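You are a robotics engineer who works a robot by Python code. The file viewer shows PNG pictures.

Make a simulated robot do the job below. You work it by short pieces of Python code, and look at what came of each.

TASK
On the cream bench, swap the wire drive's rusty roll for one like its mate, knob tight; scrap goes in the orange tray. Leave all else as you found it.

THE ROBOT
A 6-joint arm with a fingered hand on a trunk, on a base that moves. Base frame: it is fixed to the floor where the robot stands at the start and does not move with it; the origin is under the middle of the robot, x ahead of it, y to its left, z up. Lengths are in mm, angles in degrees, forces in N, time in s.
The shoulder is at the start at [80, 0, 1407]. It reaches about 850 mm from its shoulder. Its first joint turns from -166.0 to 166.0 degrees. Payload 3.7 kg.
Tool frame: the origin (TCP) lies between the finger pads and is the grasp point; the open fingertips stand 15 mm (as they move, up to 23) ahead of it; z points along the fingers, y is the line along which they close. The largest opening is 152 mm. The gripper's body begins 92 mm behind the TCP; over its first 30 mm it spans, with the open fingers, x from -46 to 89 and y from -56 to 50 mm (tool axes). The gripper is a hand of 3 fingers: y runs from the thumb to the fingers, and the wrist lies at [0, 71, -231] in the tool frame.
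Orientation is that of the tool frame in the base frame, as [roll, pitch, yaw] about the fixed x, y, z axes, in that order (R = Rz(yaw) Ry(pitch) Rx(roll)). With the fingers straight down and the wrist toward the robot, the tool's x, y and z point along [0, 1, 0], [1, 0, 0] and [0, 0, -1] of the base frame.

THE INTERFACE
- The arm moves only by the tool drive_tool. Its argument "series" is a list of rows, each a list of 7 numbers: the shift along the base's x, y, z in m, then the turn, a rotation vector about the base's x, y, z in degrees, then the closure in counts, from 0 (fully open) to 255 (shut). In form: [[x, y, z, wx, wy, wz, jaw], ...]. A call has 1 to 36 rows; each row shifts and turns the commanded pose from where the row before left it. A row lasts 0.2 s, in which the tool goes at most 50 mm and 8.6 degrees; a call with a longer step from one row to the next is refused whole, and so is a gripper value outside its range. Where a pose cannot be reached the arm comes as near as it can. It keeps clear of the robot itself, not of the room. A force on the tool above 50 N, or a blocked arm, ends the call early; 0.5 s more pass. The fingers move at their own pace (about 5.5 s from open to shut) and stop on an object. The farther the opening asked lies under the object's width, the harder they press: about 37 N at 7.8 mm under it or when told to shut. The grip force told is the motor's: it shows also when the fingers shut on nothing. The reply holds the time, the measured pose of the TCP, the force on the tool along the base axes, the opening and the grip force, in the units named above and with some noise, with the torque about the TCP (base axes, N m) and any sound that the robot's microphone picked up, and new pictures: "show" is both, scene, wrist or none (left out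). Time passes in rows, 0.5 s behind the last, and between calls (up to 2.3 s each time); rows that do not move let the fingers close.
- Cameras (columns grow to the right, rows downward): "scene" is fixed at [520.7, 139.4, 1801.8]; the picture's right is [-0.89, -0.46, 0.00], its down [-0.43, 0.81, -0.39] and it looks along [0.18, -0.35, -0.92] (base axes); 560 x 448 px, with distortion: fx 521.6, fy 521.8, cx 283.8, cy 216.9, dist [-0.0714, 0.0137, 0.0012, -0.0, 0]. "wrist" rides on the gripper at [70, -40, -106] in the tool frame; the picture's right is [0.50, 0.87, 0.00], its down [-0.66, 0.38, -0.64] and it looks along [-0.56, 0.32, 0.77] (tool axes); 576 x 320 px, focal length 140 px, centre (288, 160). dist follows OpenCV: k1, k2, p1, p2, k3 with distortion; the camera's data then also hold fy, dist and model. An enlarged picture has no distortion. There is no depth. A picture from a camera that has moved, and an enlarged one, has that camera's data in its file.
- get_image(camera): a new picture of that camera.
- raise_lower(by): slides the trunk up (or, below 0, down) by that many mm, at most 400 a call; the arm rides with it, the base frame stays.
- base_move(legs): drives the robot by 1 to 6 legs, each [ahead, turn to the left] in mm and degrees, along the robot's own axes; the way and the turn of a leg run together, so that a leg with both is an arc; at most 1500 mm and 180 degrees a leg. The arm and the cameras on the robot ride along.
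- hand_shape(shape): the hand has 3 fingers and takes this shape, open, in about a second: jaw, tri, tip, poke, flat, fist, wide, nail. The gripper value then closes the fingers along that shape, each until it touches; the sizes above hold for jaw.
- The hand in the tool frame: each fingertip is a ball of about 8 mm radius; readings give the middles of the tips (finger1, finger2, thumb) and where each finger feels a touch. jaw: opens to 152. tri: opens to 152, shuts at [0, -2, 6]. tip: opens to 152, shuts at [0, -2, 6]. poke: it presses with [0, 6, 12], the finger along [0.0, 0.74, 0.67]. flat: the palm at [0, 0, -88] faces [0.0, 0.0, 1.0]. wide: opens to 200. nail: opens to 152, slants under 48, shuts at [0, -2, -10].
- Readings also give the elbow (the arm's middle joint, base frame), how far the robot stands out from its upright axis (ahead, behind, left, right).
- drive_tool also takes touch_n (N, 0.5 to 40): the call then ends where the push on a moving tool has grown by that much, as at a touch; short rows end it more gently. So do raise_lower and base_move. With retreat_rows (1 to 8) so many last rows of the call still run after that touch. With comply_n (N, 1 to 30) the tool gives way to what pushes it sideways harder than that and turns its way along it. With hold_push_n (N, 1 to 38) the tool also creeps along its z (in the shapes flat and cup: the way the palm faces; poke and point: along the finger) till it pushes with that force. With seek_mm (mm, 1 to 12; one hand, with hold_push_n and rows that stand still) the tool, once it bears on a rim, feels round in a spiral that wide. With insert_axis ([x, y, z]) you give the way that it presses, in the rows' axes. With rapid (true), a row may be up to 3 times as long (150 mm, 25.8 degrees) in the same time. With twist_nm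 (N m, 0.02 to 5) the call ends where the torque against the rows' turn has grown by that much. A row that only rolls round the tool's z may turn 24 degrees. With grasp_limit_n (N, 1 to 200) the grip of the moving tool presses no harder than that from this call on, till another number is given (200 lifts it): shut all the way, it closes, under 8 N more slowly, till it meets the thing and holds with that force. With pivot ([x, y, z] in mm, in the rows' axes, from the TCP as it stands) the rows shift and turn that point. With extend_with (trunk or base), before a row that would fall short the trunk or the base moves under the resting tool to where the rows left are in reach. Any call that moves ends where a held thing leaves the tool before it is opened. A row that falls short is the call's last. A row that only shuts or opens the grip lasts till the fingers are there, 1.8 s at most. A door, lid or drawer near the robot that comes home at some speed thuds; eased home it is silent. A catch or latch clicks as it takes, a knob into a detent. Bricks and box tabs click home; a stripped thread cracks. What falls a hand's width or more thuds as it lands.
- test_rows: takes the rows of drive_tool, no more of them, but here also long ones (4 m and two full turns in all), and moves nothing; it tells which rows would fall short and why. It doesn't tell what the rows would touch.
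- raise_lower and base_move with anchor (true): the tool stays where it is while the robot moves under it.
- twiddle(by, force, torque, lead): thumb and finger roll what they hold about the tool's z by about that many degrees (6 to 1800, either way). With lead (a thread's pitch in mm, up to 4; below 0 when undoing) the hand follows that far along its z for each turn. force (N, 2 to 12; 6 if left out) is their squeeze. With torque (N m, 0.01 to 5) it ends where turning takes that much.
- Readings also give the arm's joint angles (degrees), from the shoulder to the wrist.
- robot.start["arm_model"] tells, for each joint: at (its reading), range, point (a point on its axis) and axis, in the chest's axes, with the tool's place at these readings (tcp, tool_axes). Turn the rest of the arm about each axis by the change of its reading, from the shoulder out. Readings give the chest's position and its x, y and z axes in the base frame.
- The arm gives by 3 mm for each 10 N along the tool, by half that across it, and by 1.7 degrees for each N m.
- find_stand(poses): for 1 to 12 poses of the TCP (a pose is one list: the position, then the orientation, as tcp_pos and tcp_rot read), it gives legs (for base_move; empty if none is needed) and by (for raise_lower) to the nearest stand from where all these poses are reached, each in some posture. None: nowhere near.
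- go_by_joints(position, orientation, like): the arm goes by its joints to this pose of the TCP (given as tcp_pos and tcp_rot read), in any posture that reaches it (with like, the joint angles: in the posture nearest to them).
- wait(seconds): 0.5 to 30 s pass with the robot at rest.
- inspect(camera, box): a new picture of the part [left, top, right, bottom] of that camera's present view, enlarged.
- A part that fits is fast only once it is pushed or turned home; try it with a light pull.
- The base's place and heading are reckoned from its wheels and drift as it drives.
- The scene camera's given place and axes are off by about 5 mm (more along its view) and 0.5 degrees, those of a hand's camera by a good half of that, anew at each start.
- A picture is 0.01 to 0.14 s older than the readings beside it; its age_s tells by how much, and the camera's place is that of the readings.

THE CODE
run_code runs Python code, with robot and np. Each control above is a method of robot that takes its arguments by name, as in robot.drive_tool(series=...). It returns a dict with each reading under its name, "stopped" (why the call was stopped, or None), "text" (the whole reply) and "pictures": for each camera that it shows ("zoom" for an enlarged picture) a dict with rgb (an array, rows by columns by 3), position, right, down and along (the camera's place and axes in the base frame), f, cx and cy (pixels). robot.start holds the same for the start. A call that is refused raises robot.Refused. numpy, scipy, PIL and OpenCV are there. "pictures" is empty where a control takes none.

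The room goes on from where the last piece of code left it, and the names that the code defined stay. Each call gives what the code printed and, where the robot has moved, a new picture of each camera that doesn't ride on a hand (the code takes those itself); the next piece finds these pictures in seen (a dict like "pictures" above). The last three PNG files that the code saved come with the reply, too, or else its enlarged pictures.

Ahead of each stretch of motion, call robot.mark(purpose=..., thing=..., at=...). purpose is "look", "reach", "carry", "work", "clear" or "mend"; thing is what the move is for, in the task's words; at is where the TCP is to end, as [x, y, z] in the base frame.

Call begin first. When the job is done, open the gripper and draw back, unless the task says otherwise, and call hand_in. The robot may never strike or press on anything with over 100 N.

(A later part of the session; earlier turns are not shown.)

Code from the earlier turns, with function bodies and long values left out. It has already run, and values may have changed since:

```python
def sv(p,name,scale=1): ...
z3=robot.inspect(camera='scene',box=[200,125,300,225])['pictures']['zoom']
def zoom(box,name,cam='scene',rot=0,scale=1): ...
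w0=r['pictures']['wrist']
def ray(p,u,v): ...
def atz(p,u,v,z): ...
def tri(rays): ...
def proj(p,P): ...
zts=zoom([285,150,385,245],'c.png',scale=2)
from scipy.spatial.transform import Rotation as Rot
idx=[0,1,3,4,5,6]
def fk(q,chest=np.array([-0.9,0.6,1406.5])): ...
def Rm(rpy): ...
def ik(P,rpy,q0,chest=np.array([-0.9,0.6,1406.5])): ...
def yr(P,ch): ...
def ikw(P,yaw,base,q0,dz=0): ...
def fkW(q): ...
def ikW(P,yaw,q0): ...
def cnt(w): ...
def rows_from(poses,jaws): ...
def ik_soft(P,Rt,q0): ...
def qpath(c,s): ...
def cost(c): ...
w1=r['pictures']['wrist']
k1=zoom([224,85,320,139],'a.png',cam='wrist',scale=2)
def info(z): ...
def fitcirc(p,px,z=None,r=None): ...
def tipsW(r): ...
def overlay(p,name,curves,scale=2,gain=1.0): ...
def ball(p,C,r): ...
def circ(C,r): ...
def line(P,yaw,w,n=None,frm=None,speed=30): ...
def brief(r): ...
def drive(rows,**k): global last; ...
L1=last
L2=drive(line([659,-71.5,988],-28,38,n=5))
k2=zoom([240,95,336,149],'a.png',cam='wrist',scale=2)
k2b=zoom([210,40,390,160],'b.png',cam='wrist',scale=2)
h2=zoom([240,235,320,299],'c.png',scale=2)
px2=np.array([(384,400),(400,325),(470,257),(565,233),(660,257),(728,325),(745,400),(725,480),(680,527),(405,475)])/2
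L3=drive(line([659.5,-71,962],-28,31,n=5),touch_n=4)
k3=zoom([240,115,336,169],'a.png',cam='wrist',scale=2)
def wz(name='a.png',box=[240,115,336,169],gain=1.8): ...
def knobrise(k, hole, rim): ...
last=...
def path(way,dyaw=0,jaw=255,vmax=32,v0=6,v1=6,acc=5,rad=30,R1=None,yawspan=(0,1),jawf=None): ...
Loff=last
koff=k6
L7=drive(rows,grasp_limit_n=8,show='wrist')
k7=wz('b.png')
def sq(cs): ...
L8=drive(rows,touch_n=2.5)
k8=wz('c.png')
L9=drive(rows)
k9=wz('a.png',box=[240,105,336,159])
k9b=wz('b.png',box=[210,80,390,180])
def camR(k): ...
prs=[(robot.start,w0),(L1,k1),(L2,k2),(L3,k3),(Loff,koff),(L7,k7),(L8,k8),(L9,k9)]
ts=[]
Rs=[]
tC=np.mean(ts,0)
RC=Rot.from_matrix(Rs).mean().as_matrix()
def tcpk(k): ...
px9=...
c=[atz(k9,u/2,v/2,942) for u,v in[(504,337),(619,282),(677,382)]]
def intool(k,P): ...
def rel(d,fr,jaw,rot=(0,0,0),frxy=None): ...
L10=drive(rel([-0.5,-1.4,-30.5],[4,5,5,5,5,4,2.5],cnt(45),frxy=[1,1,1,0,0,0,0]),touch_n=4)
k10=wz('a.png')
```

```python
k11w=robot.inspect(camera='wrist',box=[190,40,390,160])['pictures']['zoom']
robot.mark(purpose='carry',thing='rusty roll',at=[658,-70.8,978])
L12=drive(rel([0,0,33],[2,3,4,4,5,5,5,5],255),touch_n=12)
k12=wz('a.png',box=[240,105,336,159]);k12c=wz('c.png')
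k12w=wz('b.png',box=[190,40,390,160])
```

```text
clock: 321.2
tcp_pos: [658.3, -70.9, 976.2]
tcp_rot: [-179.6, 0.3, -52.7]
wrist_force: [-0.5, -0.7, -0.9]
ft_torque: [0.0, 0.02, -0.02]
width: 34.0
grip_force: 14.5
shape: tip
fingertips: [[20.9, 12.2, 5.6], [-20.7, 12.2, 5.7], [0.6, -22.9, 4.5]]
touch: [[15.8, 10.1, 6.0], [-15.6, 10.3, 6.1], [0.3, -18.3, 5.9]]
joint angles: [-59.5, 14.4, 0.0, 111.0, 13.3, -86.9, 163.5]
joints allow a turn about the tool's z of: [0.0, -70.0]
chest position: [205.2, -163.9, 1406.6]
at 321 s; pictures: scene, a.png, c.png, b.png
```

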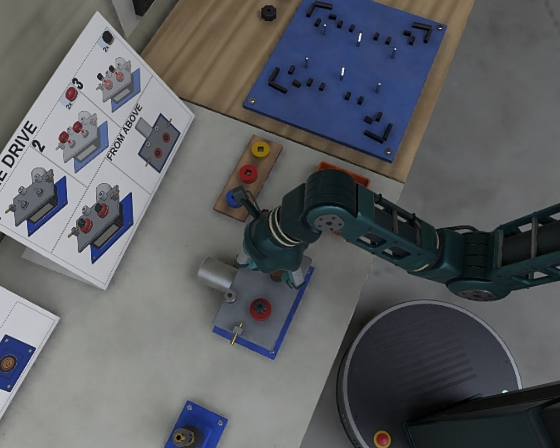

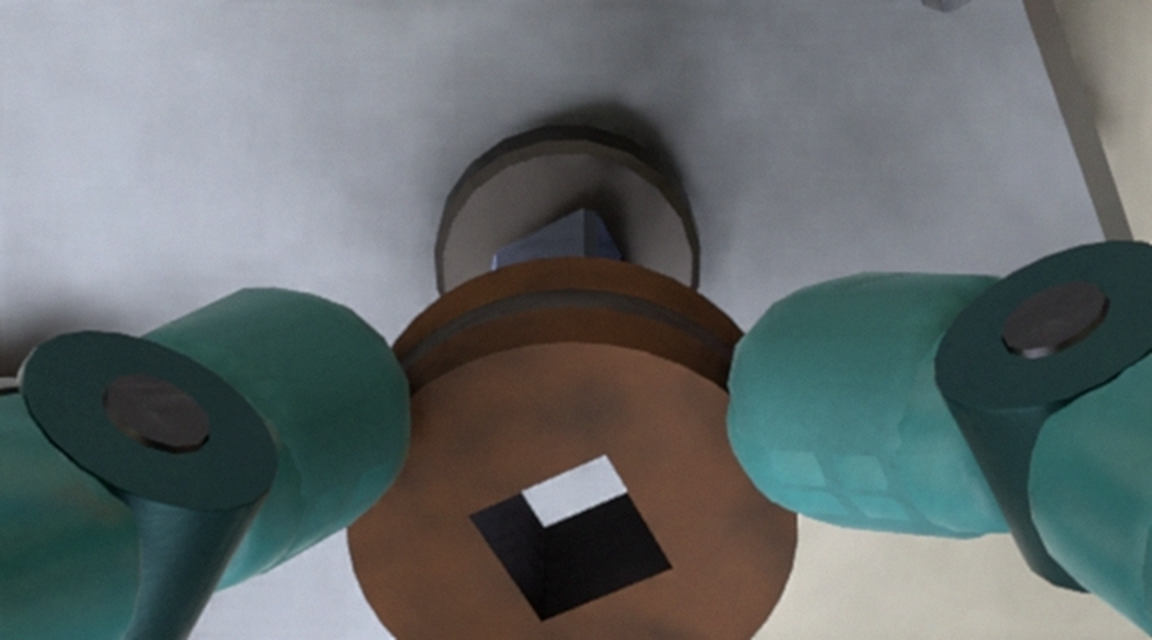

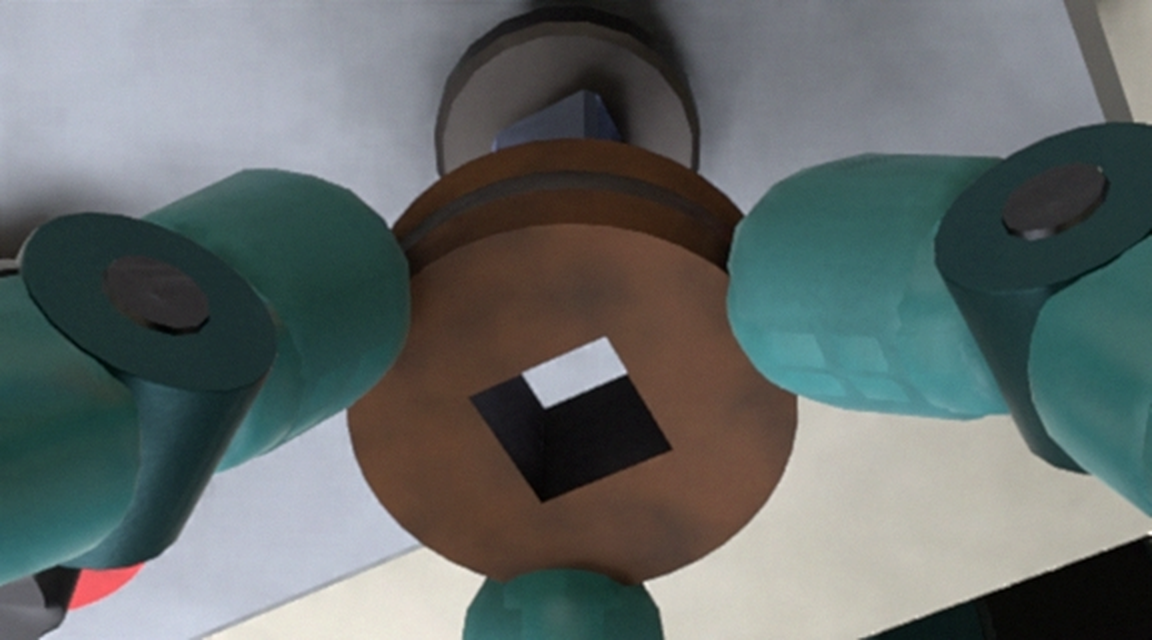

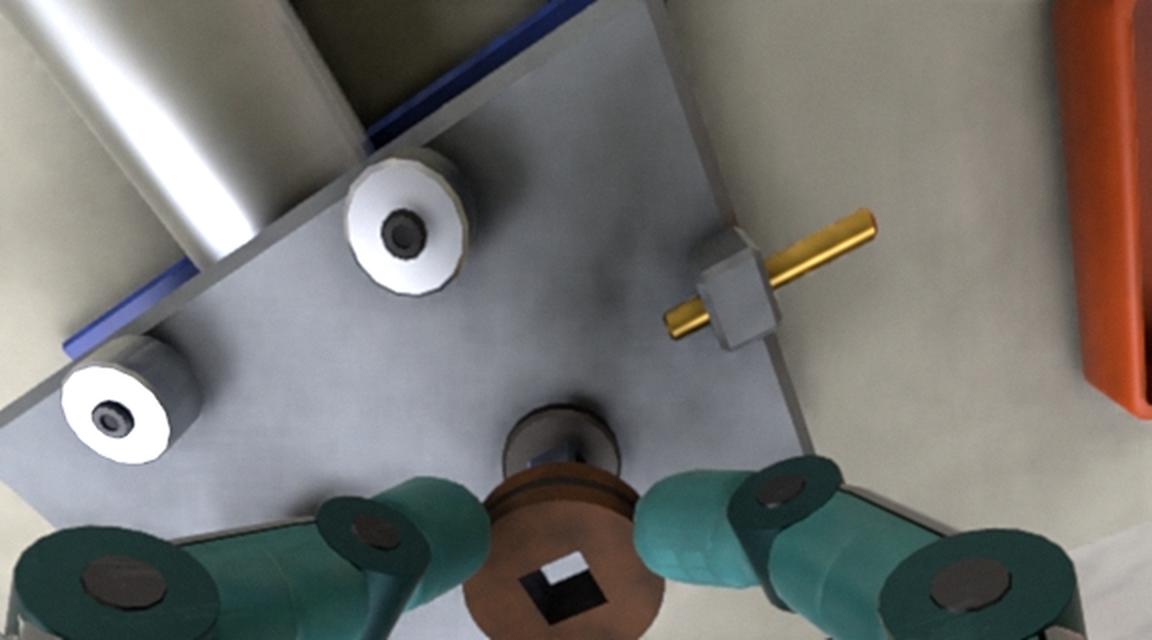

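```python
def fing(k,u,v,zt,r_,ang,off=np.zeros(3)):
    P=atz(k,u/2,v/2,r_['tcp_pos'][2]-zt)+off-np.array(r_['tcp_pos']);a=np.radians(r_['tcp_rot'][2]+ang)
    return np.array([P[0]*np.cos(a)+P[1]*np.sin(a),-P[0]*np.sin(a)+P[1]*np.cos(a)])
o=np.array([5.3,18.4,0])
for zt_ in (0,-5,-10,-15,-20):print(zt_,'distal',fing(k2b,297,518,zt_,L2,90),fing(h2,283,571,zt_,L2,90,o),fing(k2b,740,485,zt_,L2,-30),fing(h2,815,582,zt_,L2,-150,o))
for zt_ in (-20,-25,-30,-35,-40):print(zt_,'mid',fing(k2b,44,577,zt_,L2,90),fing(h2,124,596,zt_,L2,90,o),fing(k2b,933,580,zt_,L2,-30),fing(h2,915,550,zt_,L2,-150,o))
Rz=Rot.from_euler('z',1.6,degrees=True).as_matrix()
def s2c(P):
    Q=Rz@(np.array(P)-[652.87,-89.75,0])+[658.2,-70.8,0];return Q
tc=[s2c(atz(zts,u/2,v/2,880)) for u,v in[(438,115),(876,280),(680,770),(216,583)]];sq(tc);print(tc)
print(atz(k2b,1040/2,272/2,879),atz(w1,715/2,125/2,879),atz(w1,908/2,80/2,879),atz(w1,850/2,222/2,879))
```

```text
0 distal [39.69  3.7 ] [34.77  2.5 ] [42.48  1.95] [41.08 -5.62]
-5 distal [39.74  0.29] [35.42  3.86] [42.36  5.12] [41.59 -7.02]
-10 distal [39.79 -3.12] [36.06  5.23] [42.25  8.28] [42.11 -8.42]
-15 distal [39.83 -6.53] [36.71  6.6 ] [42.14 11.45] [42.63 -9.82]
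-20 distal [39.88 -9.94] [37.35  7.97] [42.02 14.61] [ 43.14 -11.22]
-20 mid [67.93 17.6 ] [53.87  0.3 ] [ 60.98 -13.68] [51.77 -2.86]
-25 mid [66.38 12.62] [54.41  1.72] [59.79 -8.9 ] [52.23 -4.32]
-30 mid [64.83  7.64] [54.95  3.13] [58.59 -4.12] [52.7  -5.77]
-35 mid [63.28  2.66] [55.49  4.55] [57.4   0.66] [53.16 -7.22]
-40 mid [61.73 -2.32] [56.03  5.97] [56.2   5.44] [53.62 -8.68]
centre [ 647.72 -275.96  880.  ] sides [ 99.98 121.03 102.5  120.36] angles [5.83 6.48 5.46 5.29] mean 5.76
[array([ 703.64, -330.91,  880.  ]), array([ 604.18, -341.07,  880.  ]), array([ 590.52, -220.81,  880.  ]), array([ 692.56, -211.06,  880.  ])]
[ 691.57 -210.48  879.  ] [ 694.98 -203.01  879.  ] [ 703.09 -331.82  879.  ] [ 601.03 -340.53  879.  ]
at 321 s; pictures: none, as the robot has not moved
```

```python
robot.mark(purpose='carry',thing='rusty roll, to the orange tray',at=[648,-272,873])
rows=path([[655,-125,988],[648,-272,985],[648,-272,905]],v0=6,rad=45);print(len(rows))
tr=robot.test_rows(series=rows)['text'];print(tr);assert tr.startswith('every row')
L13=drive(rows,show='wrist');w13=L13['pictures']['wrist'];sv(w13,'a.png',2)
zr3=zoom([257,252,297,292],'c.png',scale=2)
```

```text
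14
every row is in reach
fingertips at the last pose, as now bent (base frame): [[652.0, -297.0, 900.0], [626.0, -264.0, 900.0], [667.0, -259.0, 901.0]]
clock: 324.5
tcp_pos: [647.7, -274.4, 905.6]
tcp_rot: [179.9, -0.1, -52.6]
wrist_force: [-0.1, 0.4, -0.8]
ft_torque: [-0.03, 0.01, 0.0]
width: 33.8
grip_force: 13.8
shape: tip
fingertips: [[20.9, 12.2, 5.6], [-20.7, 12.2, 5.7], [0.6, -22.9, 4.5]]
touch: [[16.0, 9.6, 6.4], [-16.2, 10.2, 5.9], [0.8, -18.0, 6.1]]
joint angles: [-26.1, 8.7, 0.0, 102.5, 31.4, -85.6, 130.8]
joints allow a turn about the tool's z of: [30.0, -50.0]
chest position: [205.2, -164.0, 1406.6]
at 325 s; pictures: scene, a.png, c.png
```

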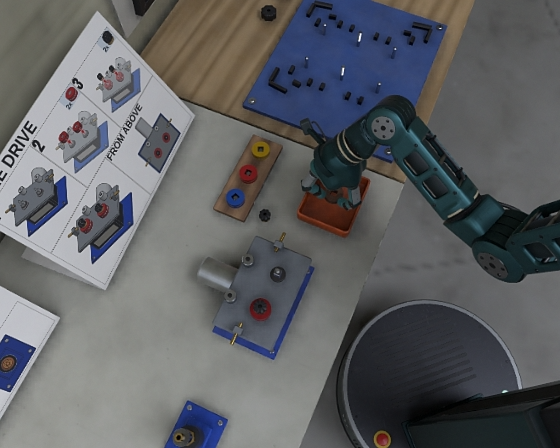

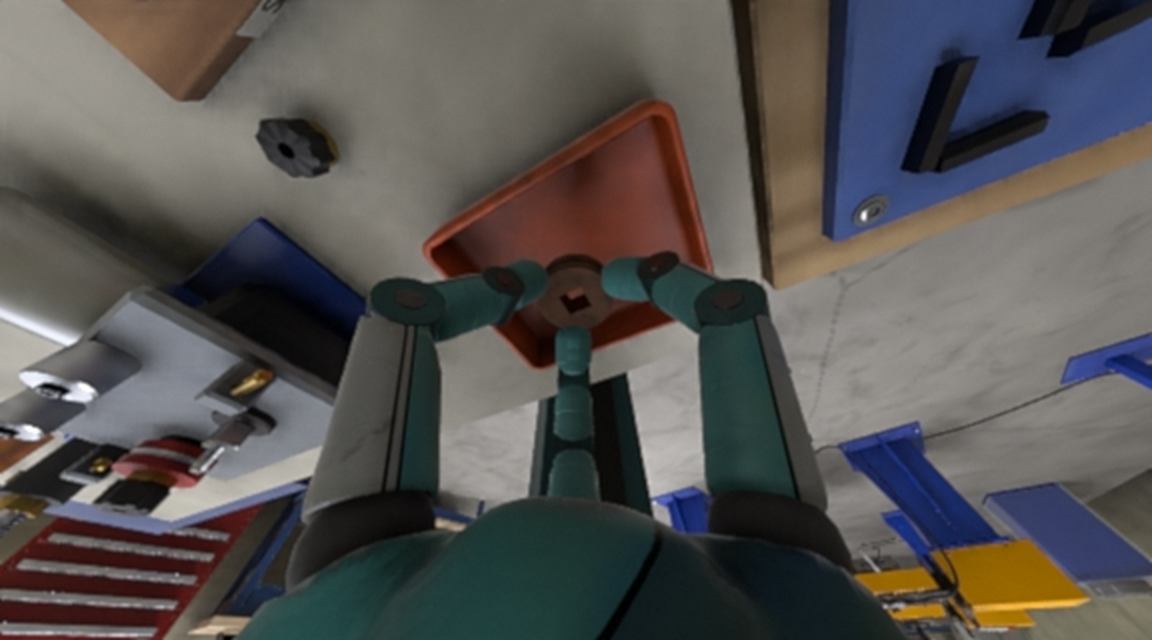

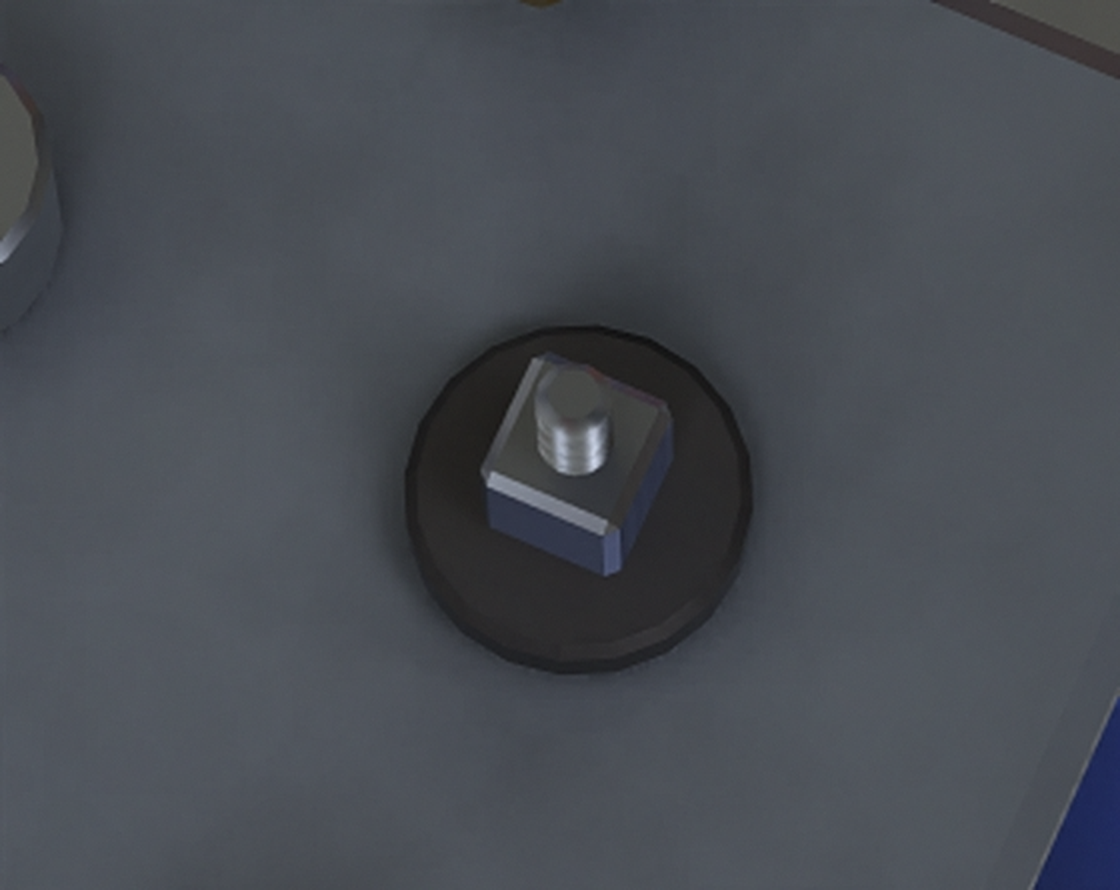

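```python
c=[atz(w13,u/2,v/2,878) for u,v in[(663,104),(426,248),(537,366)]];print(c,(c[0]+c[2])/2,tcpk(w13)[0])
dx=float(np.clip(((c[0]+c[2])/2)[0]-tcpk(w13)[0][0]-1.2,-3,3));print(dx)
rows=rel([dx,1.5,-26],[5,5,5,5,3,3],255,frxy=[1,1,0,0,0,0])+rel([0,0,-14],[1]*7,255)
L14=drive(rows,touch_n=2.5,show='wrist');sv(L14['pictures']['wrist'],'a.png',2)
k14=wz('b.png')
zoom([285,150,385,245],'c.png',scale=2);
```

```text
[array([ 704.85, -332.67,  878.  ]), array([ 693.12, -207.42,  878.  ]), array([ 588.53, -217.  ,  878.  ])] [ 646.69 -274.83  878.  ] [ 647.25 -273.27  906.1 ]
-1.7629058556723975
clock: 327.3
tcp_pos: [647.1, -272.3, 873.8]
tcp_rot: [-179.6, -0.1, -52.6]
wrist_force: [0.0, 0.4, 0.4]
ft_torque: [0.04, 0.01, -0.02]
width: 33.6
grip_force: 14.0
shape: tip
fingertips: [[20.9, 12.2, 5.6], [-21.2, 11.5, 5.4], [0.5, -23.0, 6.4]]
touch: [[16.3, 10.4, 6.2], [-15.5, 10.3, 6.2], [0.0, -18.1, 6.1]]
joint angles: [-26.1, 7.2, 0.0, 97.3, 32.2, -79.6, 127.3]
joints allow a turn about the tool's z of: [40.0, -60.0]
chest position: [205.0, -164.1, 1406.6]
stopped in row 11: the force on the tool changed by as much as was asked; the commanded pose now lies on the row's line, as far along as the tool got
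at 327 s; pictures: scene, a.png, b.png, c.png
```

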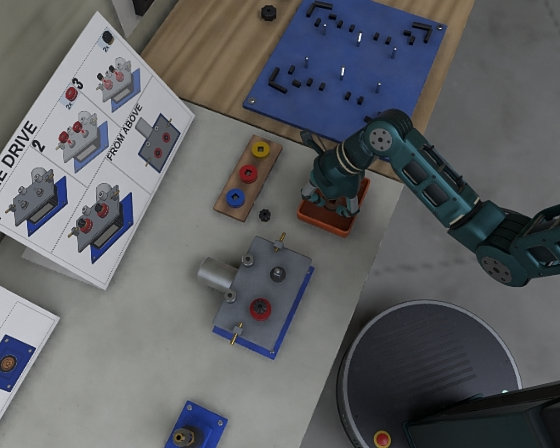

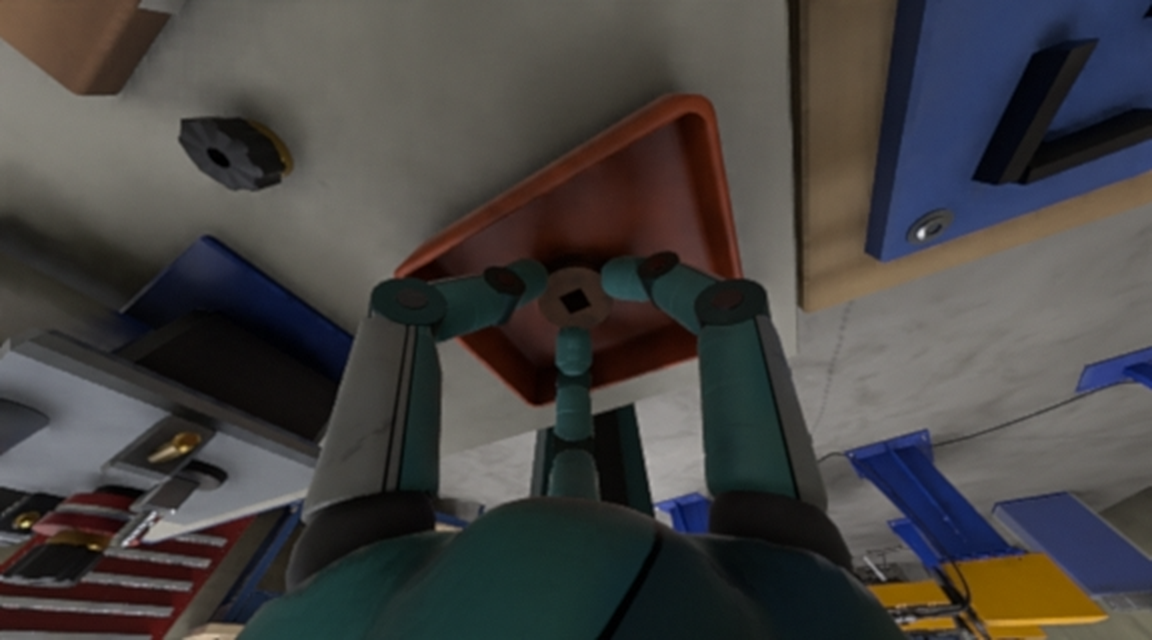

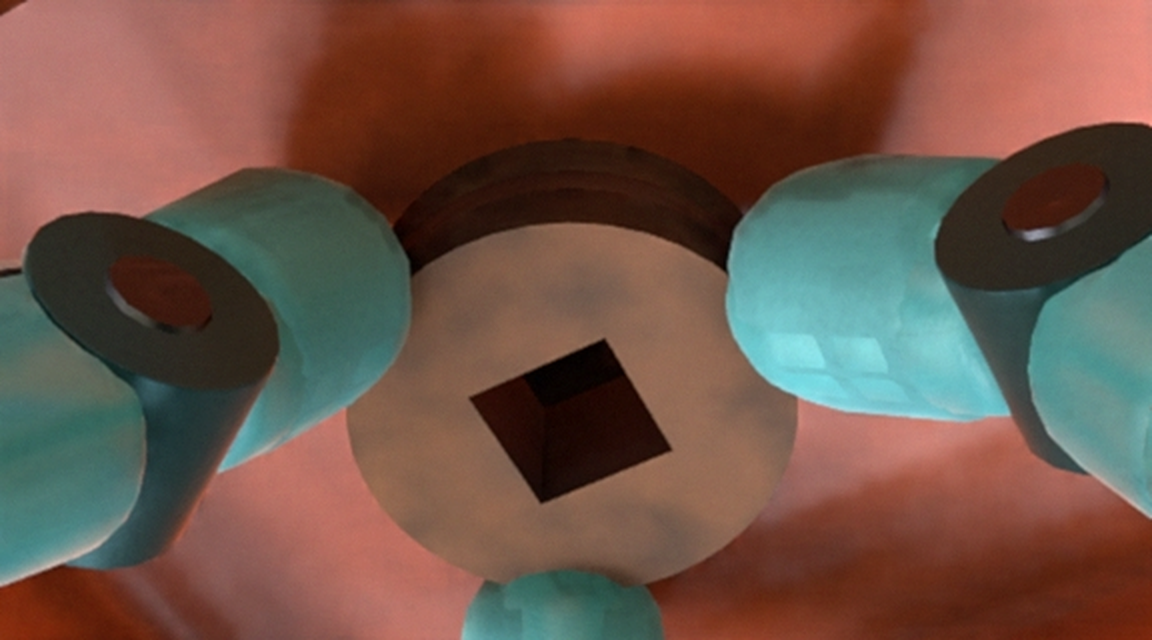

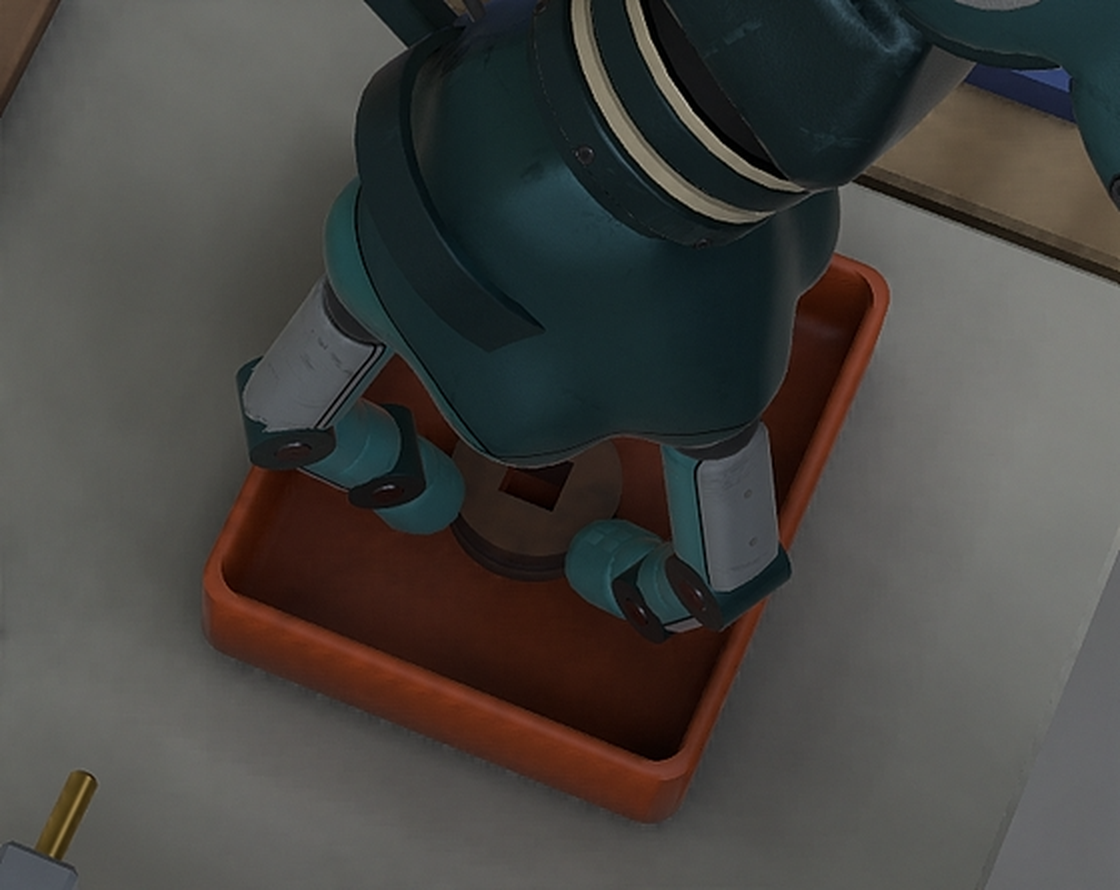

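```python
bl,rd,ye=[atz(z3,u,v,877) for u,v in[(215.5,320),(272.5,212),(328,108)]]
for n in (bl,ye):d=n-rd;print(np.linalg.norm(d),np.degrees(np.arctan2(d[1],d[0]))+1.6)
CH=np.array(last['chest position']);CA=np.array(last['chest axes']).T
for n,P,ys in [('spare',[824,-241,878],(-30,-35,-40,-75,-80,-85,-90)),('sparehi',[824,-241,915],(-35,-80,-85,-90)),('shaft',[658,-71,944],(0,5,10,15)),('shafthi',[658,-71,980],(0,5,10,15))]:
    for y in ys:
        q,e=ikW(P,y,[-40,35,0,70,30,-90,120]);print(n,y,q[idx].round(1),round(e,1))
C=np.array([660.48,-68.98,0])
print('tube end',[atz(k9b,u/2,v/2,935)-C for u,v in[(634,133),(645,161)]],'block',[atz(k9b,u/2,v/2,943)-C for u,v in[(712,172),(775,140)]])
print(tri([ray(k9b,712/2,171/2),ray(k2,997/2,261/2),ray(k1,921/2,142/2)]))
print(tri([ray(k9b,639/2,147/2),ray(k2,904/2,170/2),ray(k1,826/2,82/2)]))
```

```text
58.851237250487124 95.50970753186039
59.132181185973046 -84.73964004972841
spare -30 [-33.6  54.8  13.5  43.8 -60.1  91. ] 1.8
spare -35 [-33.8  49.8  24.5  41.1 -61.3  99.9] 0.0
spare -40 [-34.2  46.4  31.6  38.9 -60.9 107.2] 0.0
spare -75 [-37.9  37.   50.4  16.4 -50.3 153.9] 0.0
spare -80 [-38.6  36.6  51.3  11.9 -49.3 161.3] 0.0
spare -85 [-39.3  36.2  51.9   7.2 -48.7 168.8] 0.0
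spare -90 [-38.7  36.4  51.2   6.  -47.9 172. ] 12.4
sparehi -35 [-33.8  44.8  43.4  37.3 -72.1 109.4] 0.0
sparehi -80 [-38.6  35.7  61.   10.6 -58.  163.4] 0.0
sparehi -85 [-39.3  35.4  61.5   6.4 -57.4 170.1] 0.0
sparehi -90 [-38.4  35.5  60.9   6.  -56.7 172. ] 15.9
shaft 0 [ -53.7   19.8   94.7   40.2 -102.   114.1] 0.0
shaft 5 [ -53.5   20.8   93.2   41.4 -104.6  110.1] 0.0
shaft 10 [ -53.5   21.8   91.5   42.3 -107.2  106.1] 0.0
shaft 15 [ -53.5   22.9   89.9   43.  -109.8  102.1] 0.0
shafthi 0 [ -53.7   22.    99.7   41.4 -107.3  118.9] 0.0
shafthi 5 [ -53.5   22.9   98.1   42.8 -109.8  115. ] 0.0
shafthi 10 [ -53.5   23.8   96.5   44.  -112.3  111.1] 0.0
shafthi 15 [ -53.5   24.8   94.8   44.9 -114.8  107.3] 0.0
tube end [array([ 25.26, -31.93, 935.  ]), array([ 20.43, -32.27, 935.  ])] block [array([ 17.88, -41.15, 943.  ]), array([ 18.91, -50.97, 943.  ])]
(array([ 675.6 , -111.22,  938.63]), [1.26, 0.74, 0.6])
(array([ 682.34, -101.58,  934.58]), [1.02, 0.44, 0.59])
at 327 s; pictures: none, as the robot has not moved
```

```python
robot.mark(purpose='clear',thing='rusty roll',at=[647,-272,874])
drive([[0,0,0,0,0,0,cnt(42.5)]])
robot.mark(purpose='reach',thing='red spare roll',at=[823.5,-241.5,900])
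rows=path([[647,-272,925],[823.5,-241.5,928],[823.5,-241.5,900]],R1=Rm([180,0,-38]),v0=5,rad=30,yawspan=(0.15,0.9),jaw=cnt(42.5));print(len(rows))
tr=robot.test_rows(series=rows+rel([0,0,-23],[1,1,1],cnt(42.5)))['text'];print(tr);assert tr.startswith('every row')
L15=drive(rows)
k15=wz('a.png',box=[240,105,336,159],gain=1.4)
k15b=wz('b.png',box=[200,70,400,180],gain=1.4)
zoom([200,125,385,245],'c.png',scale=2);
```

```text
clock: 328.6
tcp_pos: [647.0, -272.3, 873.6]
tcp_rot: [-179.6, -0.1, -52.6]
wrist_force: [0.1, -0.6, -0.5]
mean force: [0.12, -0.05, 0.28]
ft_torque: [0.02, -0.03, 0.03]
width: 42.0
grip_force: 0.1
shape: tip
fingertips: [[25.2, 14.0, 6.3], [-24.6, 14.6, 5.4], [0.5, -29.4, 6.2]]
joint angles: [-26.1, 7.2, 0.0, 97.3, 32.1, -79.6, 127.3]
joints allow a turn about the tool's z of: [40.0, -60.0]
chest position: [205.0, -164.0, 1406.6]

13
every row is in reach
fingertips at the last pose, as now bent (base frame): [[834.0, -267.0, 871.0], [795.0, -237.0, 871.0], [841.0, -218.0, 871.0]]
clock: 331.8
tcp_pos: [823.1, -241.1, 899.6]
tcp_rot: [179.8, 0.4, -38.0]
wrist_force: [0.2, 0.2, -0.5]
ft_torque: [-0.03, -0.01, 0.0]
width: 42.7
grip_force: 0.0
shape: tip
fingertips: [[25.2, 14.0, 6.3], [-24.9, 14.6, 6.1], [0.5, -29.4, 6.2]]
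joint angles: [-34.0, 44.8, 0.0, 40.2, 37.3, -67.7, 110.3]
joints allow a turn about the tool's z of: [40.0, -10.0]
chest position: [205.1, -163.9, 1406.6]
at 332 s; pictures: scene, a.png, b.png, c.png
```

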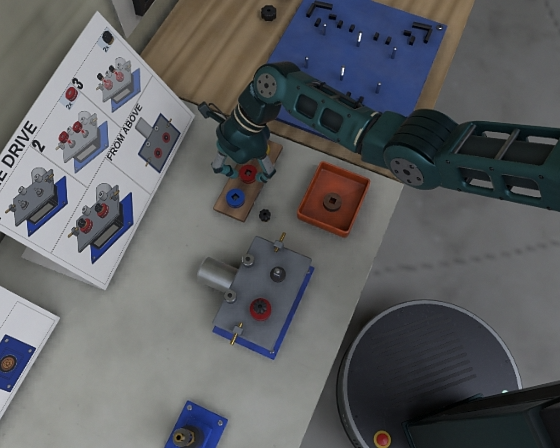

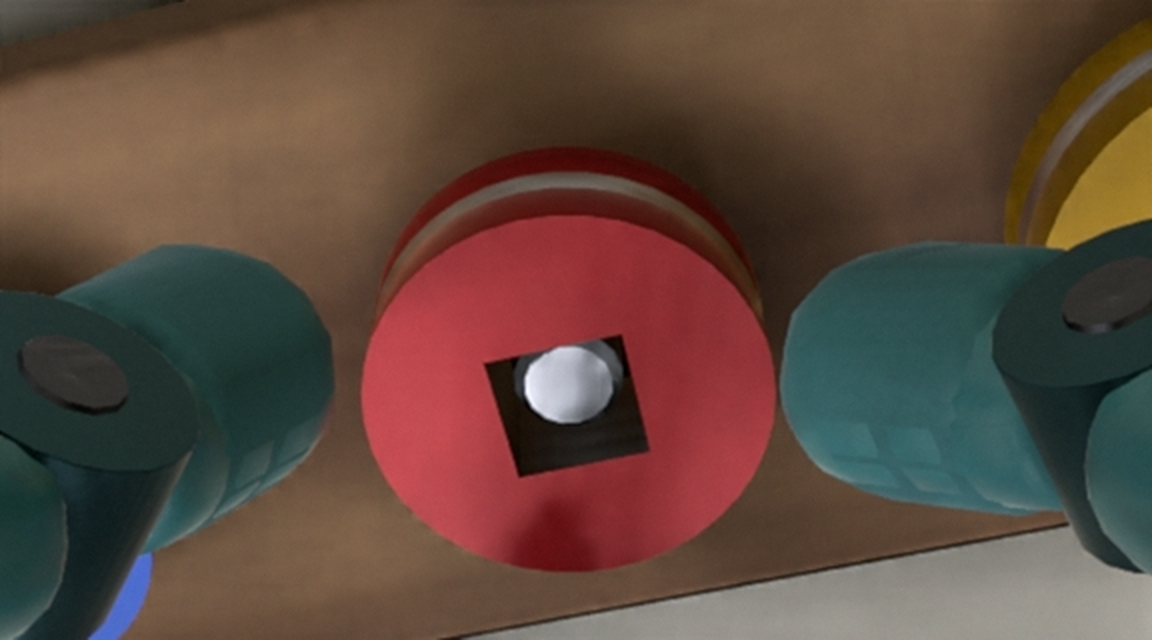

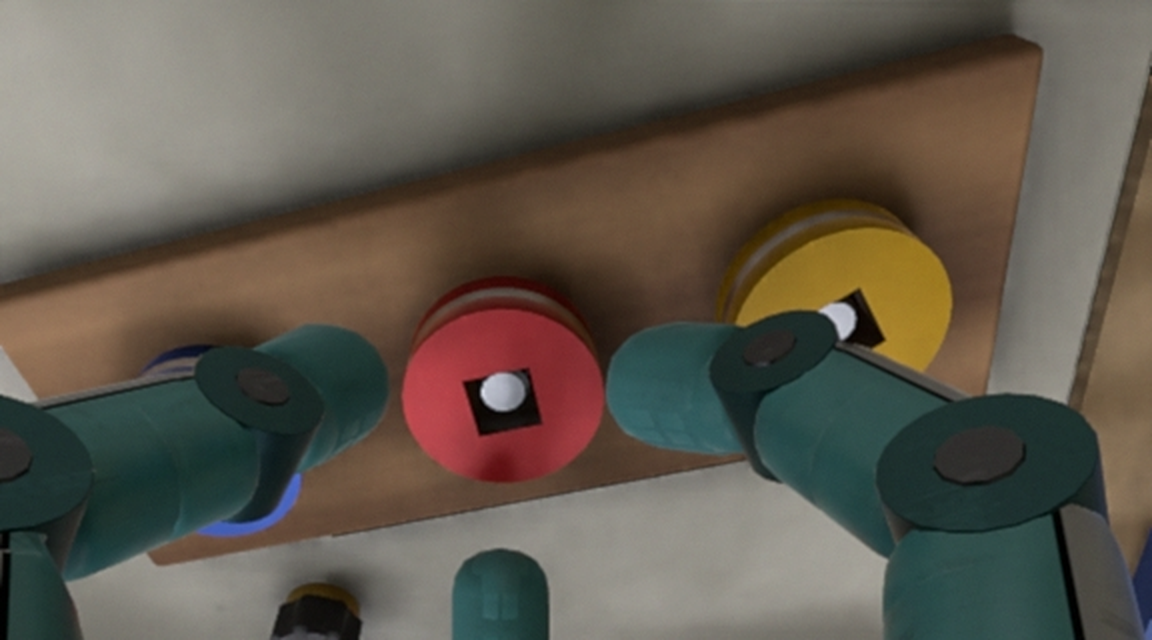

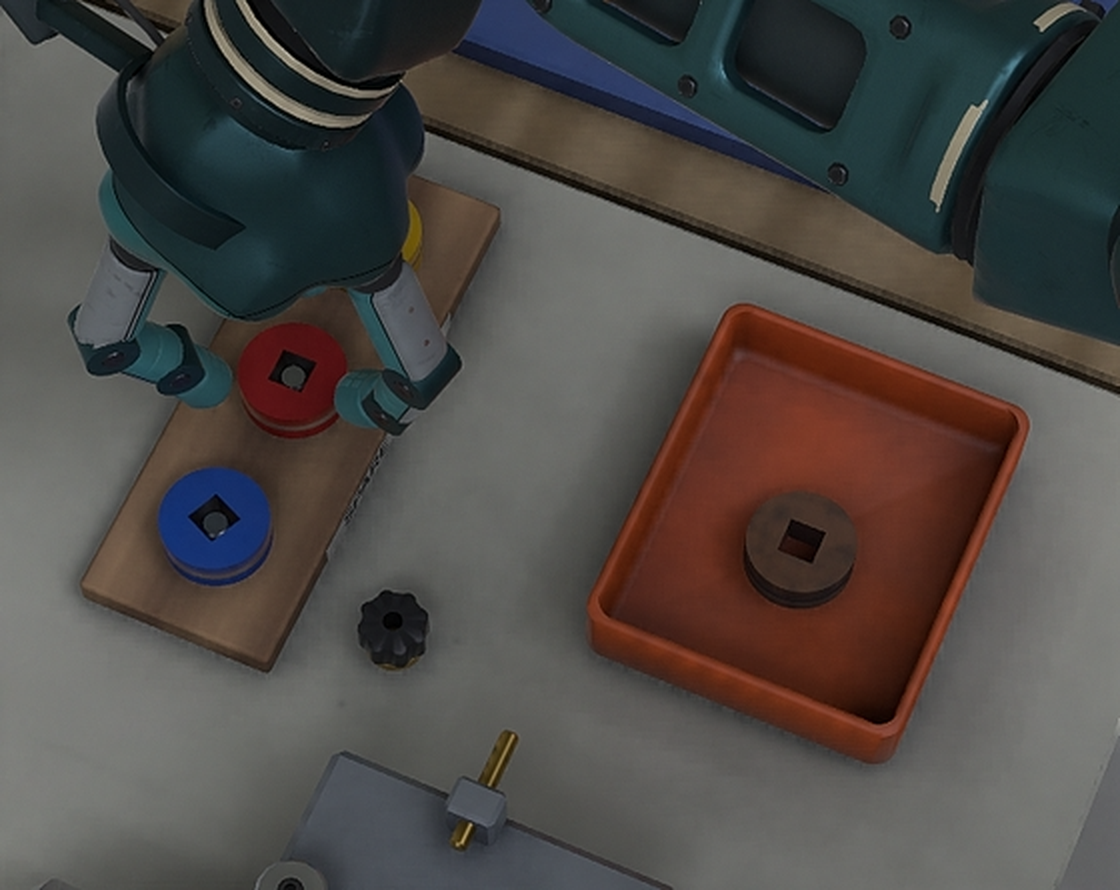

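```python
from scipy.ndimage import map_coordinates,gaussian_filter
def refine(k,C,r,angs,win=0.7):
    im=gaussian_filter(k['rgb'].astype(float),(0.7,0.7,0));out=[]
    for a in np.radians(angs):
        h=k['along'][:2]/np.linalg.norm(k['along'][:2]);b=np.arctan2(-h[1],-h[0])+a   # 0 = toward the camera
        rr=np.linspace(r-win,r+win,41);uv=proj(k,np.array(C)+np.outer(rr,[np.cos(b),np.sin(b),0]))
        v=np.stack([map_coordinates(im[...,c],[uv[:,1]-.5,uv[:,0]-.5],order=3,mode='nearest') for c in range(3)],1)
        g=np.linalg.norm(np.gradient(v,axis=0),axis=1);out.append(uv[np.argmax(g)])
    return np.array(out)
def fitroll(k,px,angs,r=18):
    C,_,_=fitcirc(k,np.array(px)/2,r=r)
    for w in (0.7,0.3):
        uv=refine(k,C,r,angs,w);C,_,e=fitcirc(k,uv,r=r)
    return C,e
heldA=list(range(-35,36,5))+list(range(85,150,5))+list(range(-150,-84,5))
Cref,e=fitroll(k12c,[(573,224),(450,252),(700,254),(347,415),(798,410),(400,530),(745,530)],heldA);print(Cref,e,intool(k12c,Cref));Gr=intool(k12c,Cref)
C15,e=fitroll(k15,[(570,214),(361,395),(776,395),(570,572),(420,275),(720,275)],range(0,360,6));print(C15,e,intool(k15,C15))
p,R=tcpk(k15);d=C15-(p+R@Gr);print('move',d,Rot.from_matrix(R).as_euler('xyz',degrees=True))
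sq([atz(k15,u/2,v/2,C15[2]) for u,v in[(484,363),(622,334),(650,450),(519,477)]])
sq([atz(k12c,u/2,v/2,Cref[2]) for u,v in[(469,397),(606,337),(672,449),(541,502)]])
```

```text
[660.42 -71.55 976.28] 0.06 [ 2.11 -2.43  0.21]
[ 827.96 -239.98  883.24] 0.06 [ 3.64 -3.71 17.08]
move [  1.91   0.11 -16.87] [179.92   0.31 -37.95]
centre [ 828.05 -239.99  883.24] sides [12.04 11.92 12.04 12.02] angles [5.48 5.08 5.95 5.13] mean 5.41
centre [660.45 -71.52 976.28] sides [12.17 12.06 12.05 12.  ] angles [5.15 4.3  4.87 4.88] mean 4.8
at 332 s; pictures: none, as the robot has not moved
```

```python
robot.mark(purpose='reach',thing='red spare roll',at=[825,-241,883.3])
L16=drive(rel([1.8,0.1,-16.3],[4,5,4.5,3],cnt(42.5),rot=(-0.1,-0.25,0),frxy=[1,1,0,0]),touch_n=3)
k16=wz('a.png',gain=1.4)
if not L16['stopped']:
    L17=drive([[0,0,0,0,0,0,255]]*2,grasp_limit_n=14)
    k17=wz('b.png',gain=1.4)
```

```text
clock: 332.9
tcp_pos: [824.0, -241.6, 883.7]
tcp_rot: [179.7, -0.1, -38.0]
wrist_force: [-0.1, 0.3, -0.6]
ft_torque: [-0.01, 0.02, 0.01]
width: 42.7
grip_force: 0.1
shape: tip
fingertips: [[25.2, 14.0, 6.3], [-24.9, 14.6, 6.1], [0.5, -29.4, 6.2]]
joint angles: [-34.2, 46.7, 0.0, 32.7, 38.5, -63.1, 106.6]
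joints allow a turn about the tool's z of: [40.0, -10.0]
chest position: [205.2, -164.0, 1406.6]

clock: 334.6
tcp_pos: [825.2, -242.0, 888.0]
tcp_rot: [179.7, -0.3, -38.0]
wrist_force: [-1.0, -0.8, 5.2]
mean force: [-0.43, -0.22, 2.57]
ft_torque: [-0.01, 0.02, 0.02]
width: 29.5
grip_force: 14.2
shape: tip
fingertips: [[16.3, 9.3, 5.2], [-18.3, 10.3, 4.7], [0.4, -19.9, 4.1]]
touch: [[15.1, 9.2, 12.6], [-16.9, 7.4, 13.2], [-0.2, -20.1, 12.9]]
joint angles: [-34.2, 46.7, 0.0, 33.2, 38.3, -63.4, 106.8]
joints allow a turn about the tool's z of: [40.0, -10.0]
chest position: [204.2, -164.6, 1407.1]
at 335 s; pictures: scene, a.png, b.png
```

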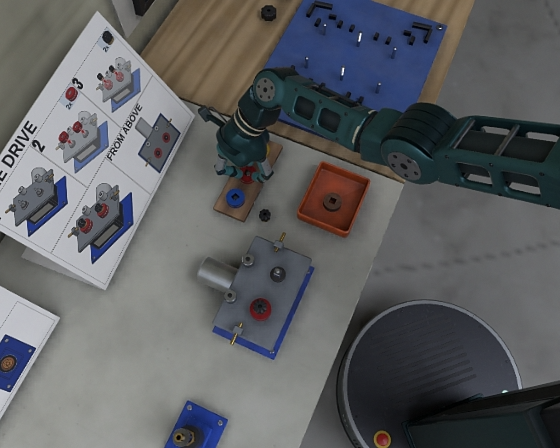

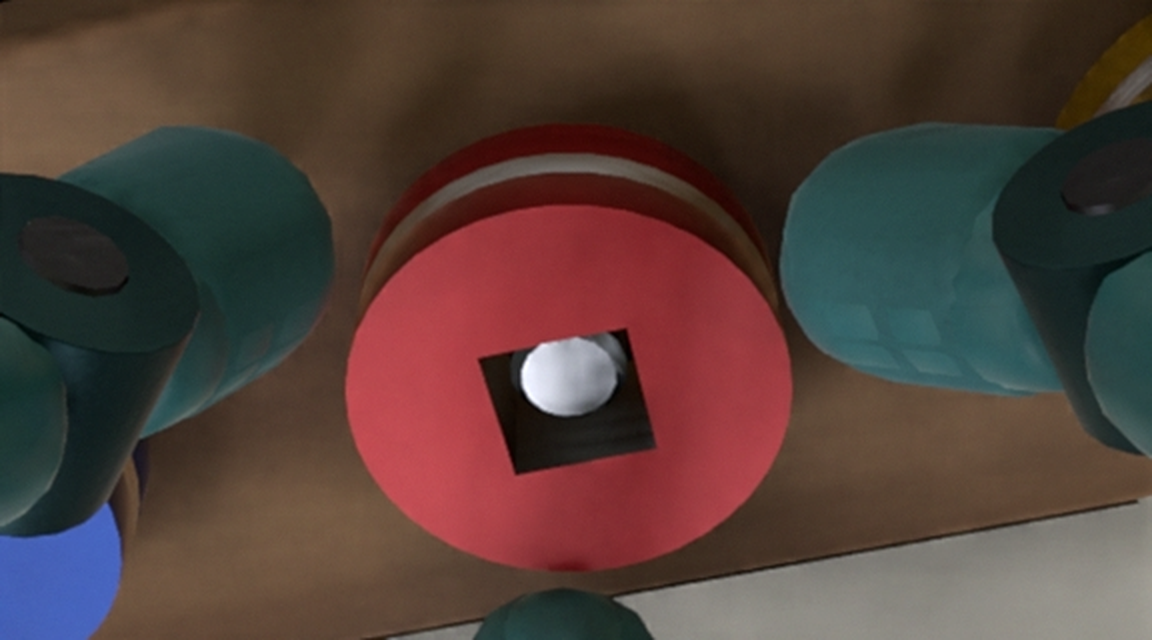

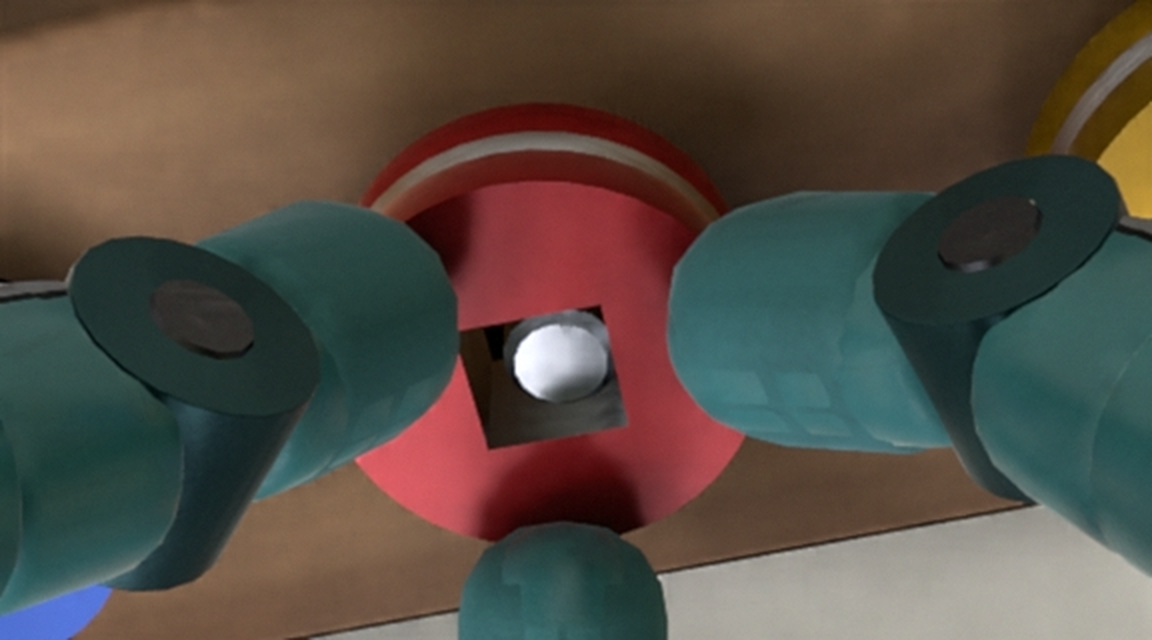

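```python
C16,e=fitroll(k16,[(570,204),(346,388),(793,388),(570,572),(410,268),(730,268)],range(0,360,6));print(C16,e,intool(k16,C16),Gr)
robot.mark(purpose='mend',thing='red spare roll',at=[824,-241.5,879.3])
drive([[0,0,0,0,0,0,cnt(42.5)]])
k18=wz('a.png',gain=1.4)
```

```text
[ 827.26 -239.57  883.67] 0.05 [ 2.35 -2.9   2.16] [ 2.11 -2.43  0.21]
clock: 336.6
tcp_pos: [825.4, -242.0, 888.3]
tcp_rot: [179.7, -0.2, -38.0]
wrist_force: [0.4, 0.0, 0.6]
mean force: [-0.17, -0.22, 0.18]
ft_torque: [0.0, -0.01, -0.04]
width: 41.6
grip_force: 0.0
shape: tip
fingertips: [[25.9, 15.7, 5.7], [-26.2, 14.9, 6.4], [0.1, -29.4, 5.7]]
joint angles: [-34.2, 46.5, 0.0, 33.8, 38.2, -63.8, 107.1]
joints allow a turn about the tool's z of: [40.0, -10.0]
chest position: [205.6, -164.8, 1407.3]
at 337 s; pictures: scene, a.png
```

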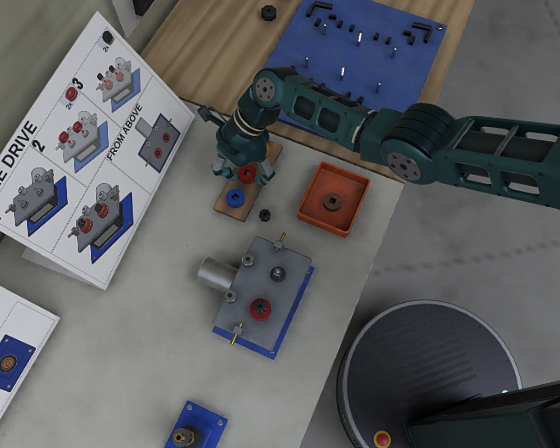

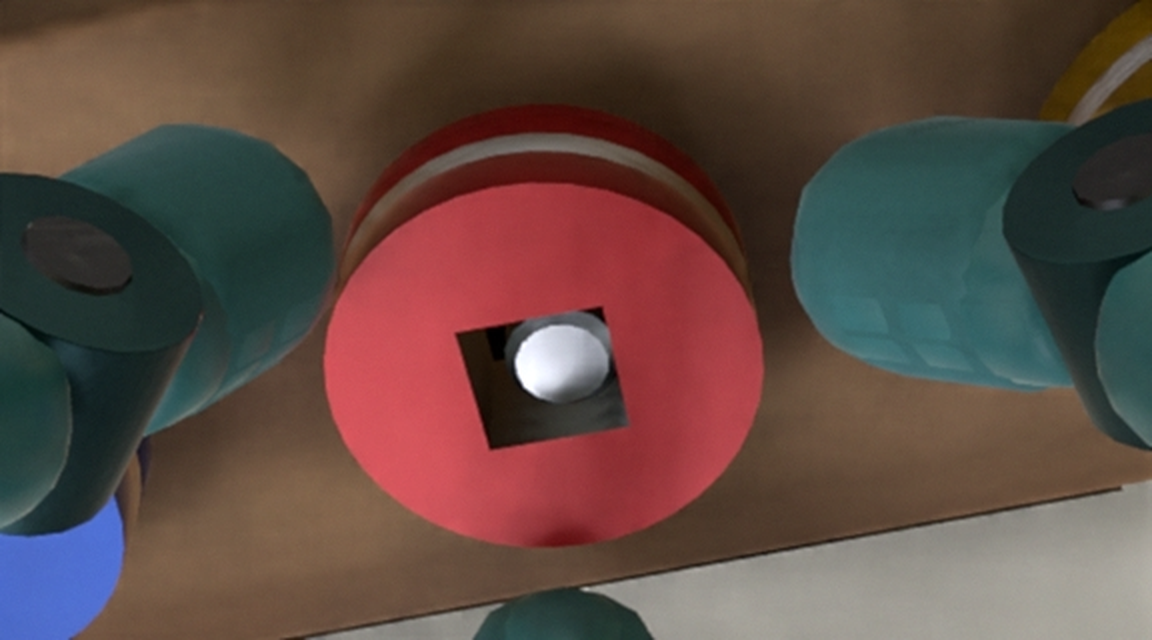

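```python
C18,e=fitroll(k18,[(545,182),(325,360),(764,360),(545,547),(388,245),(700,245)],range(0,360,6));print(C18,e,intool(k18,C18))
p,R=tcpk(k18);d=C18-(p+R@Gr)+[0,0,-2.2];print(d)
d[1]-=0.6
L19=drive(rel(d,[2,3,2.5,1.5],cnt(42.5),frxy=[1,0.5,0,0]),touch_n=3)
k19=wz('a.png',gain=1.4)
def autoroll(k,Ct,angs):
    p,R=tcpk(k);C=p+R@np.array(Ct)
    for w in (1.8,1.0,0.5,0.3):
        uv=refine(k,C,18,angs,w);C,_,e=fitcirc(k,uv,r=18)
    return C,e
C19,e=autoroll(k19,Gr+[0,0,-2],list(range(70,291,6)));print(C19,e,intool(k19,C19))
```

```text
[ 829.96 -238.74  882.66] 0.05 [ 1.47 -4.76  5.23]
[ 0.93  2.2  -7.23]
clock: 337.9
tcp_pos: [825.8, -239.3, 879.1]
tcp_rot: [179.7, -0.2, -38.0]
wrist_force: [-1.0, 0.9, 1.0]
ft_torque: [-0.01, 0.07, 0.02]
width: 41.5
grip_force: 0.0
shape: tip
fingertips: [[25.9, 15.7, 5.7], [-26.2, 14.9, 6.4], [0.1, -29.4, 5.7]]
touch: [-, [-26.1, 12.1, 16.0], -]
joint angles: [-34.5, 48.8, 0.0, 26.7, 39.7, -59.9, 103.9]
joints allow a turn about the tool's z of: [40.0, 0.0]
chest position: [205.1, -164.7, 1407.4]

[ 828.85 -238.53  881.79] 0.03 [ 2.71 -2.39 -4.25]
at 338 s; pictures: scene, a.png
```

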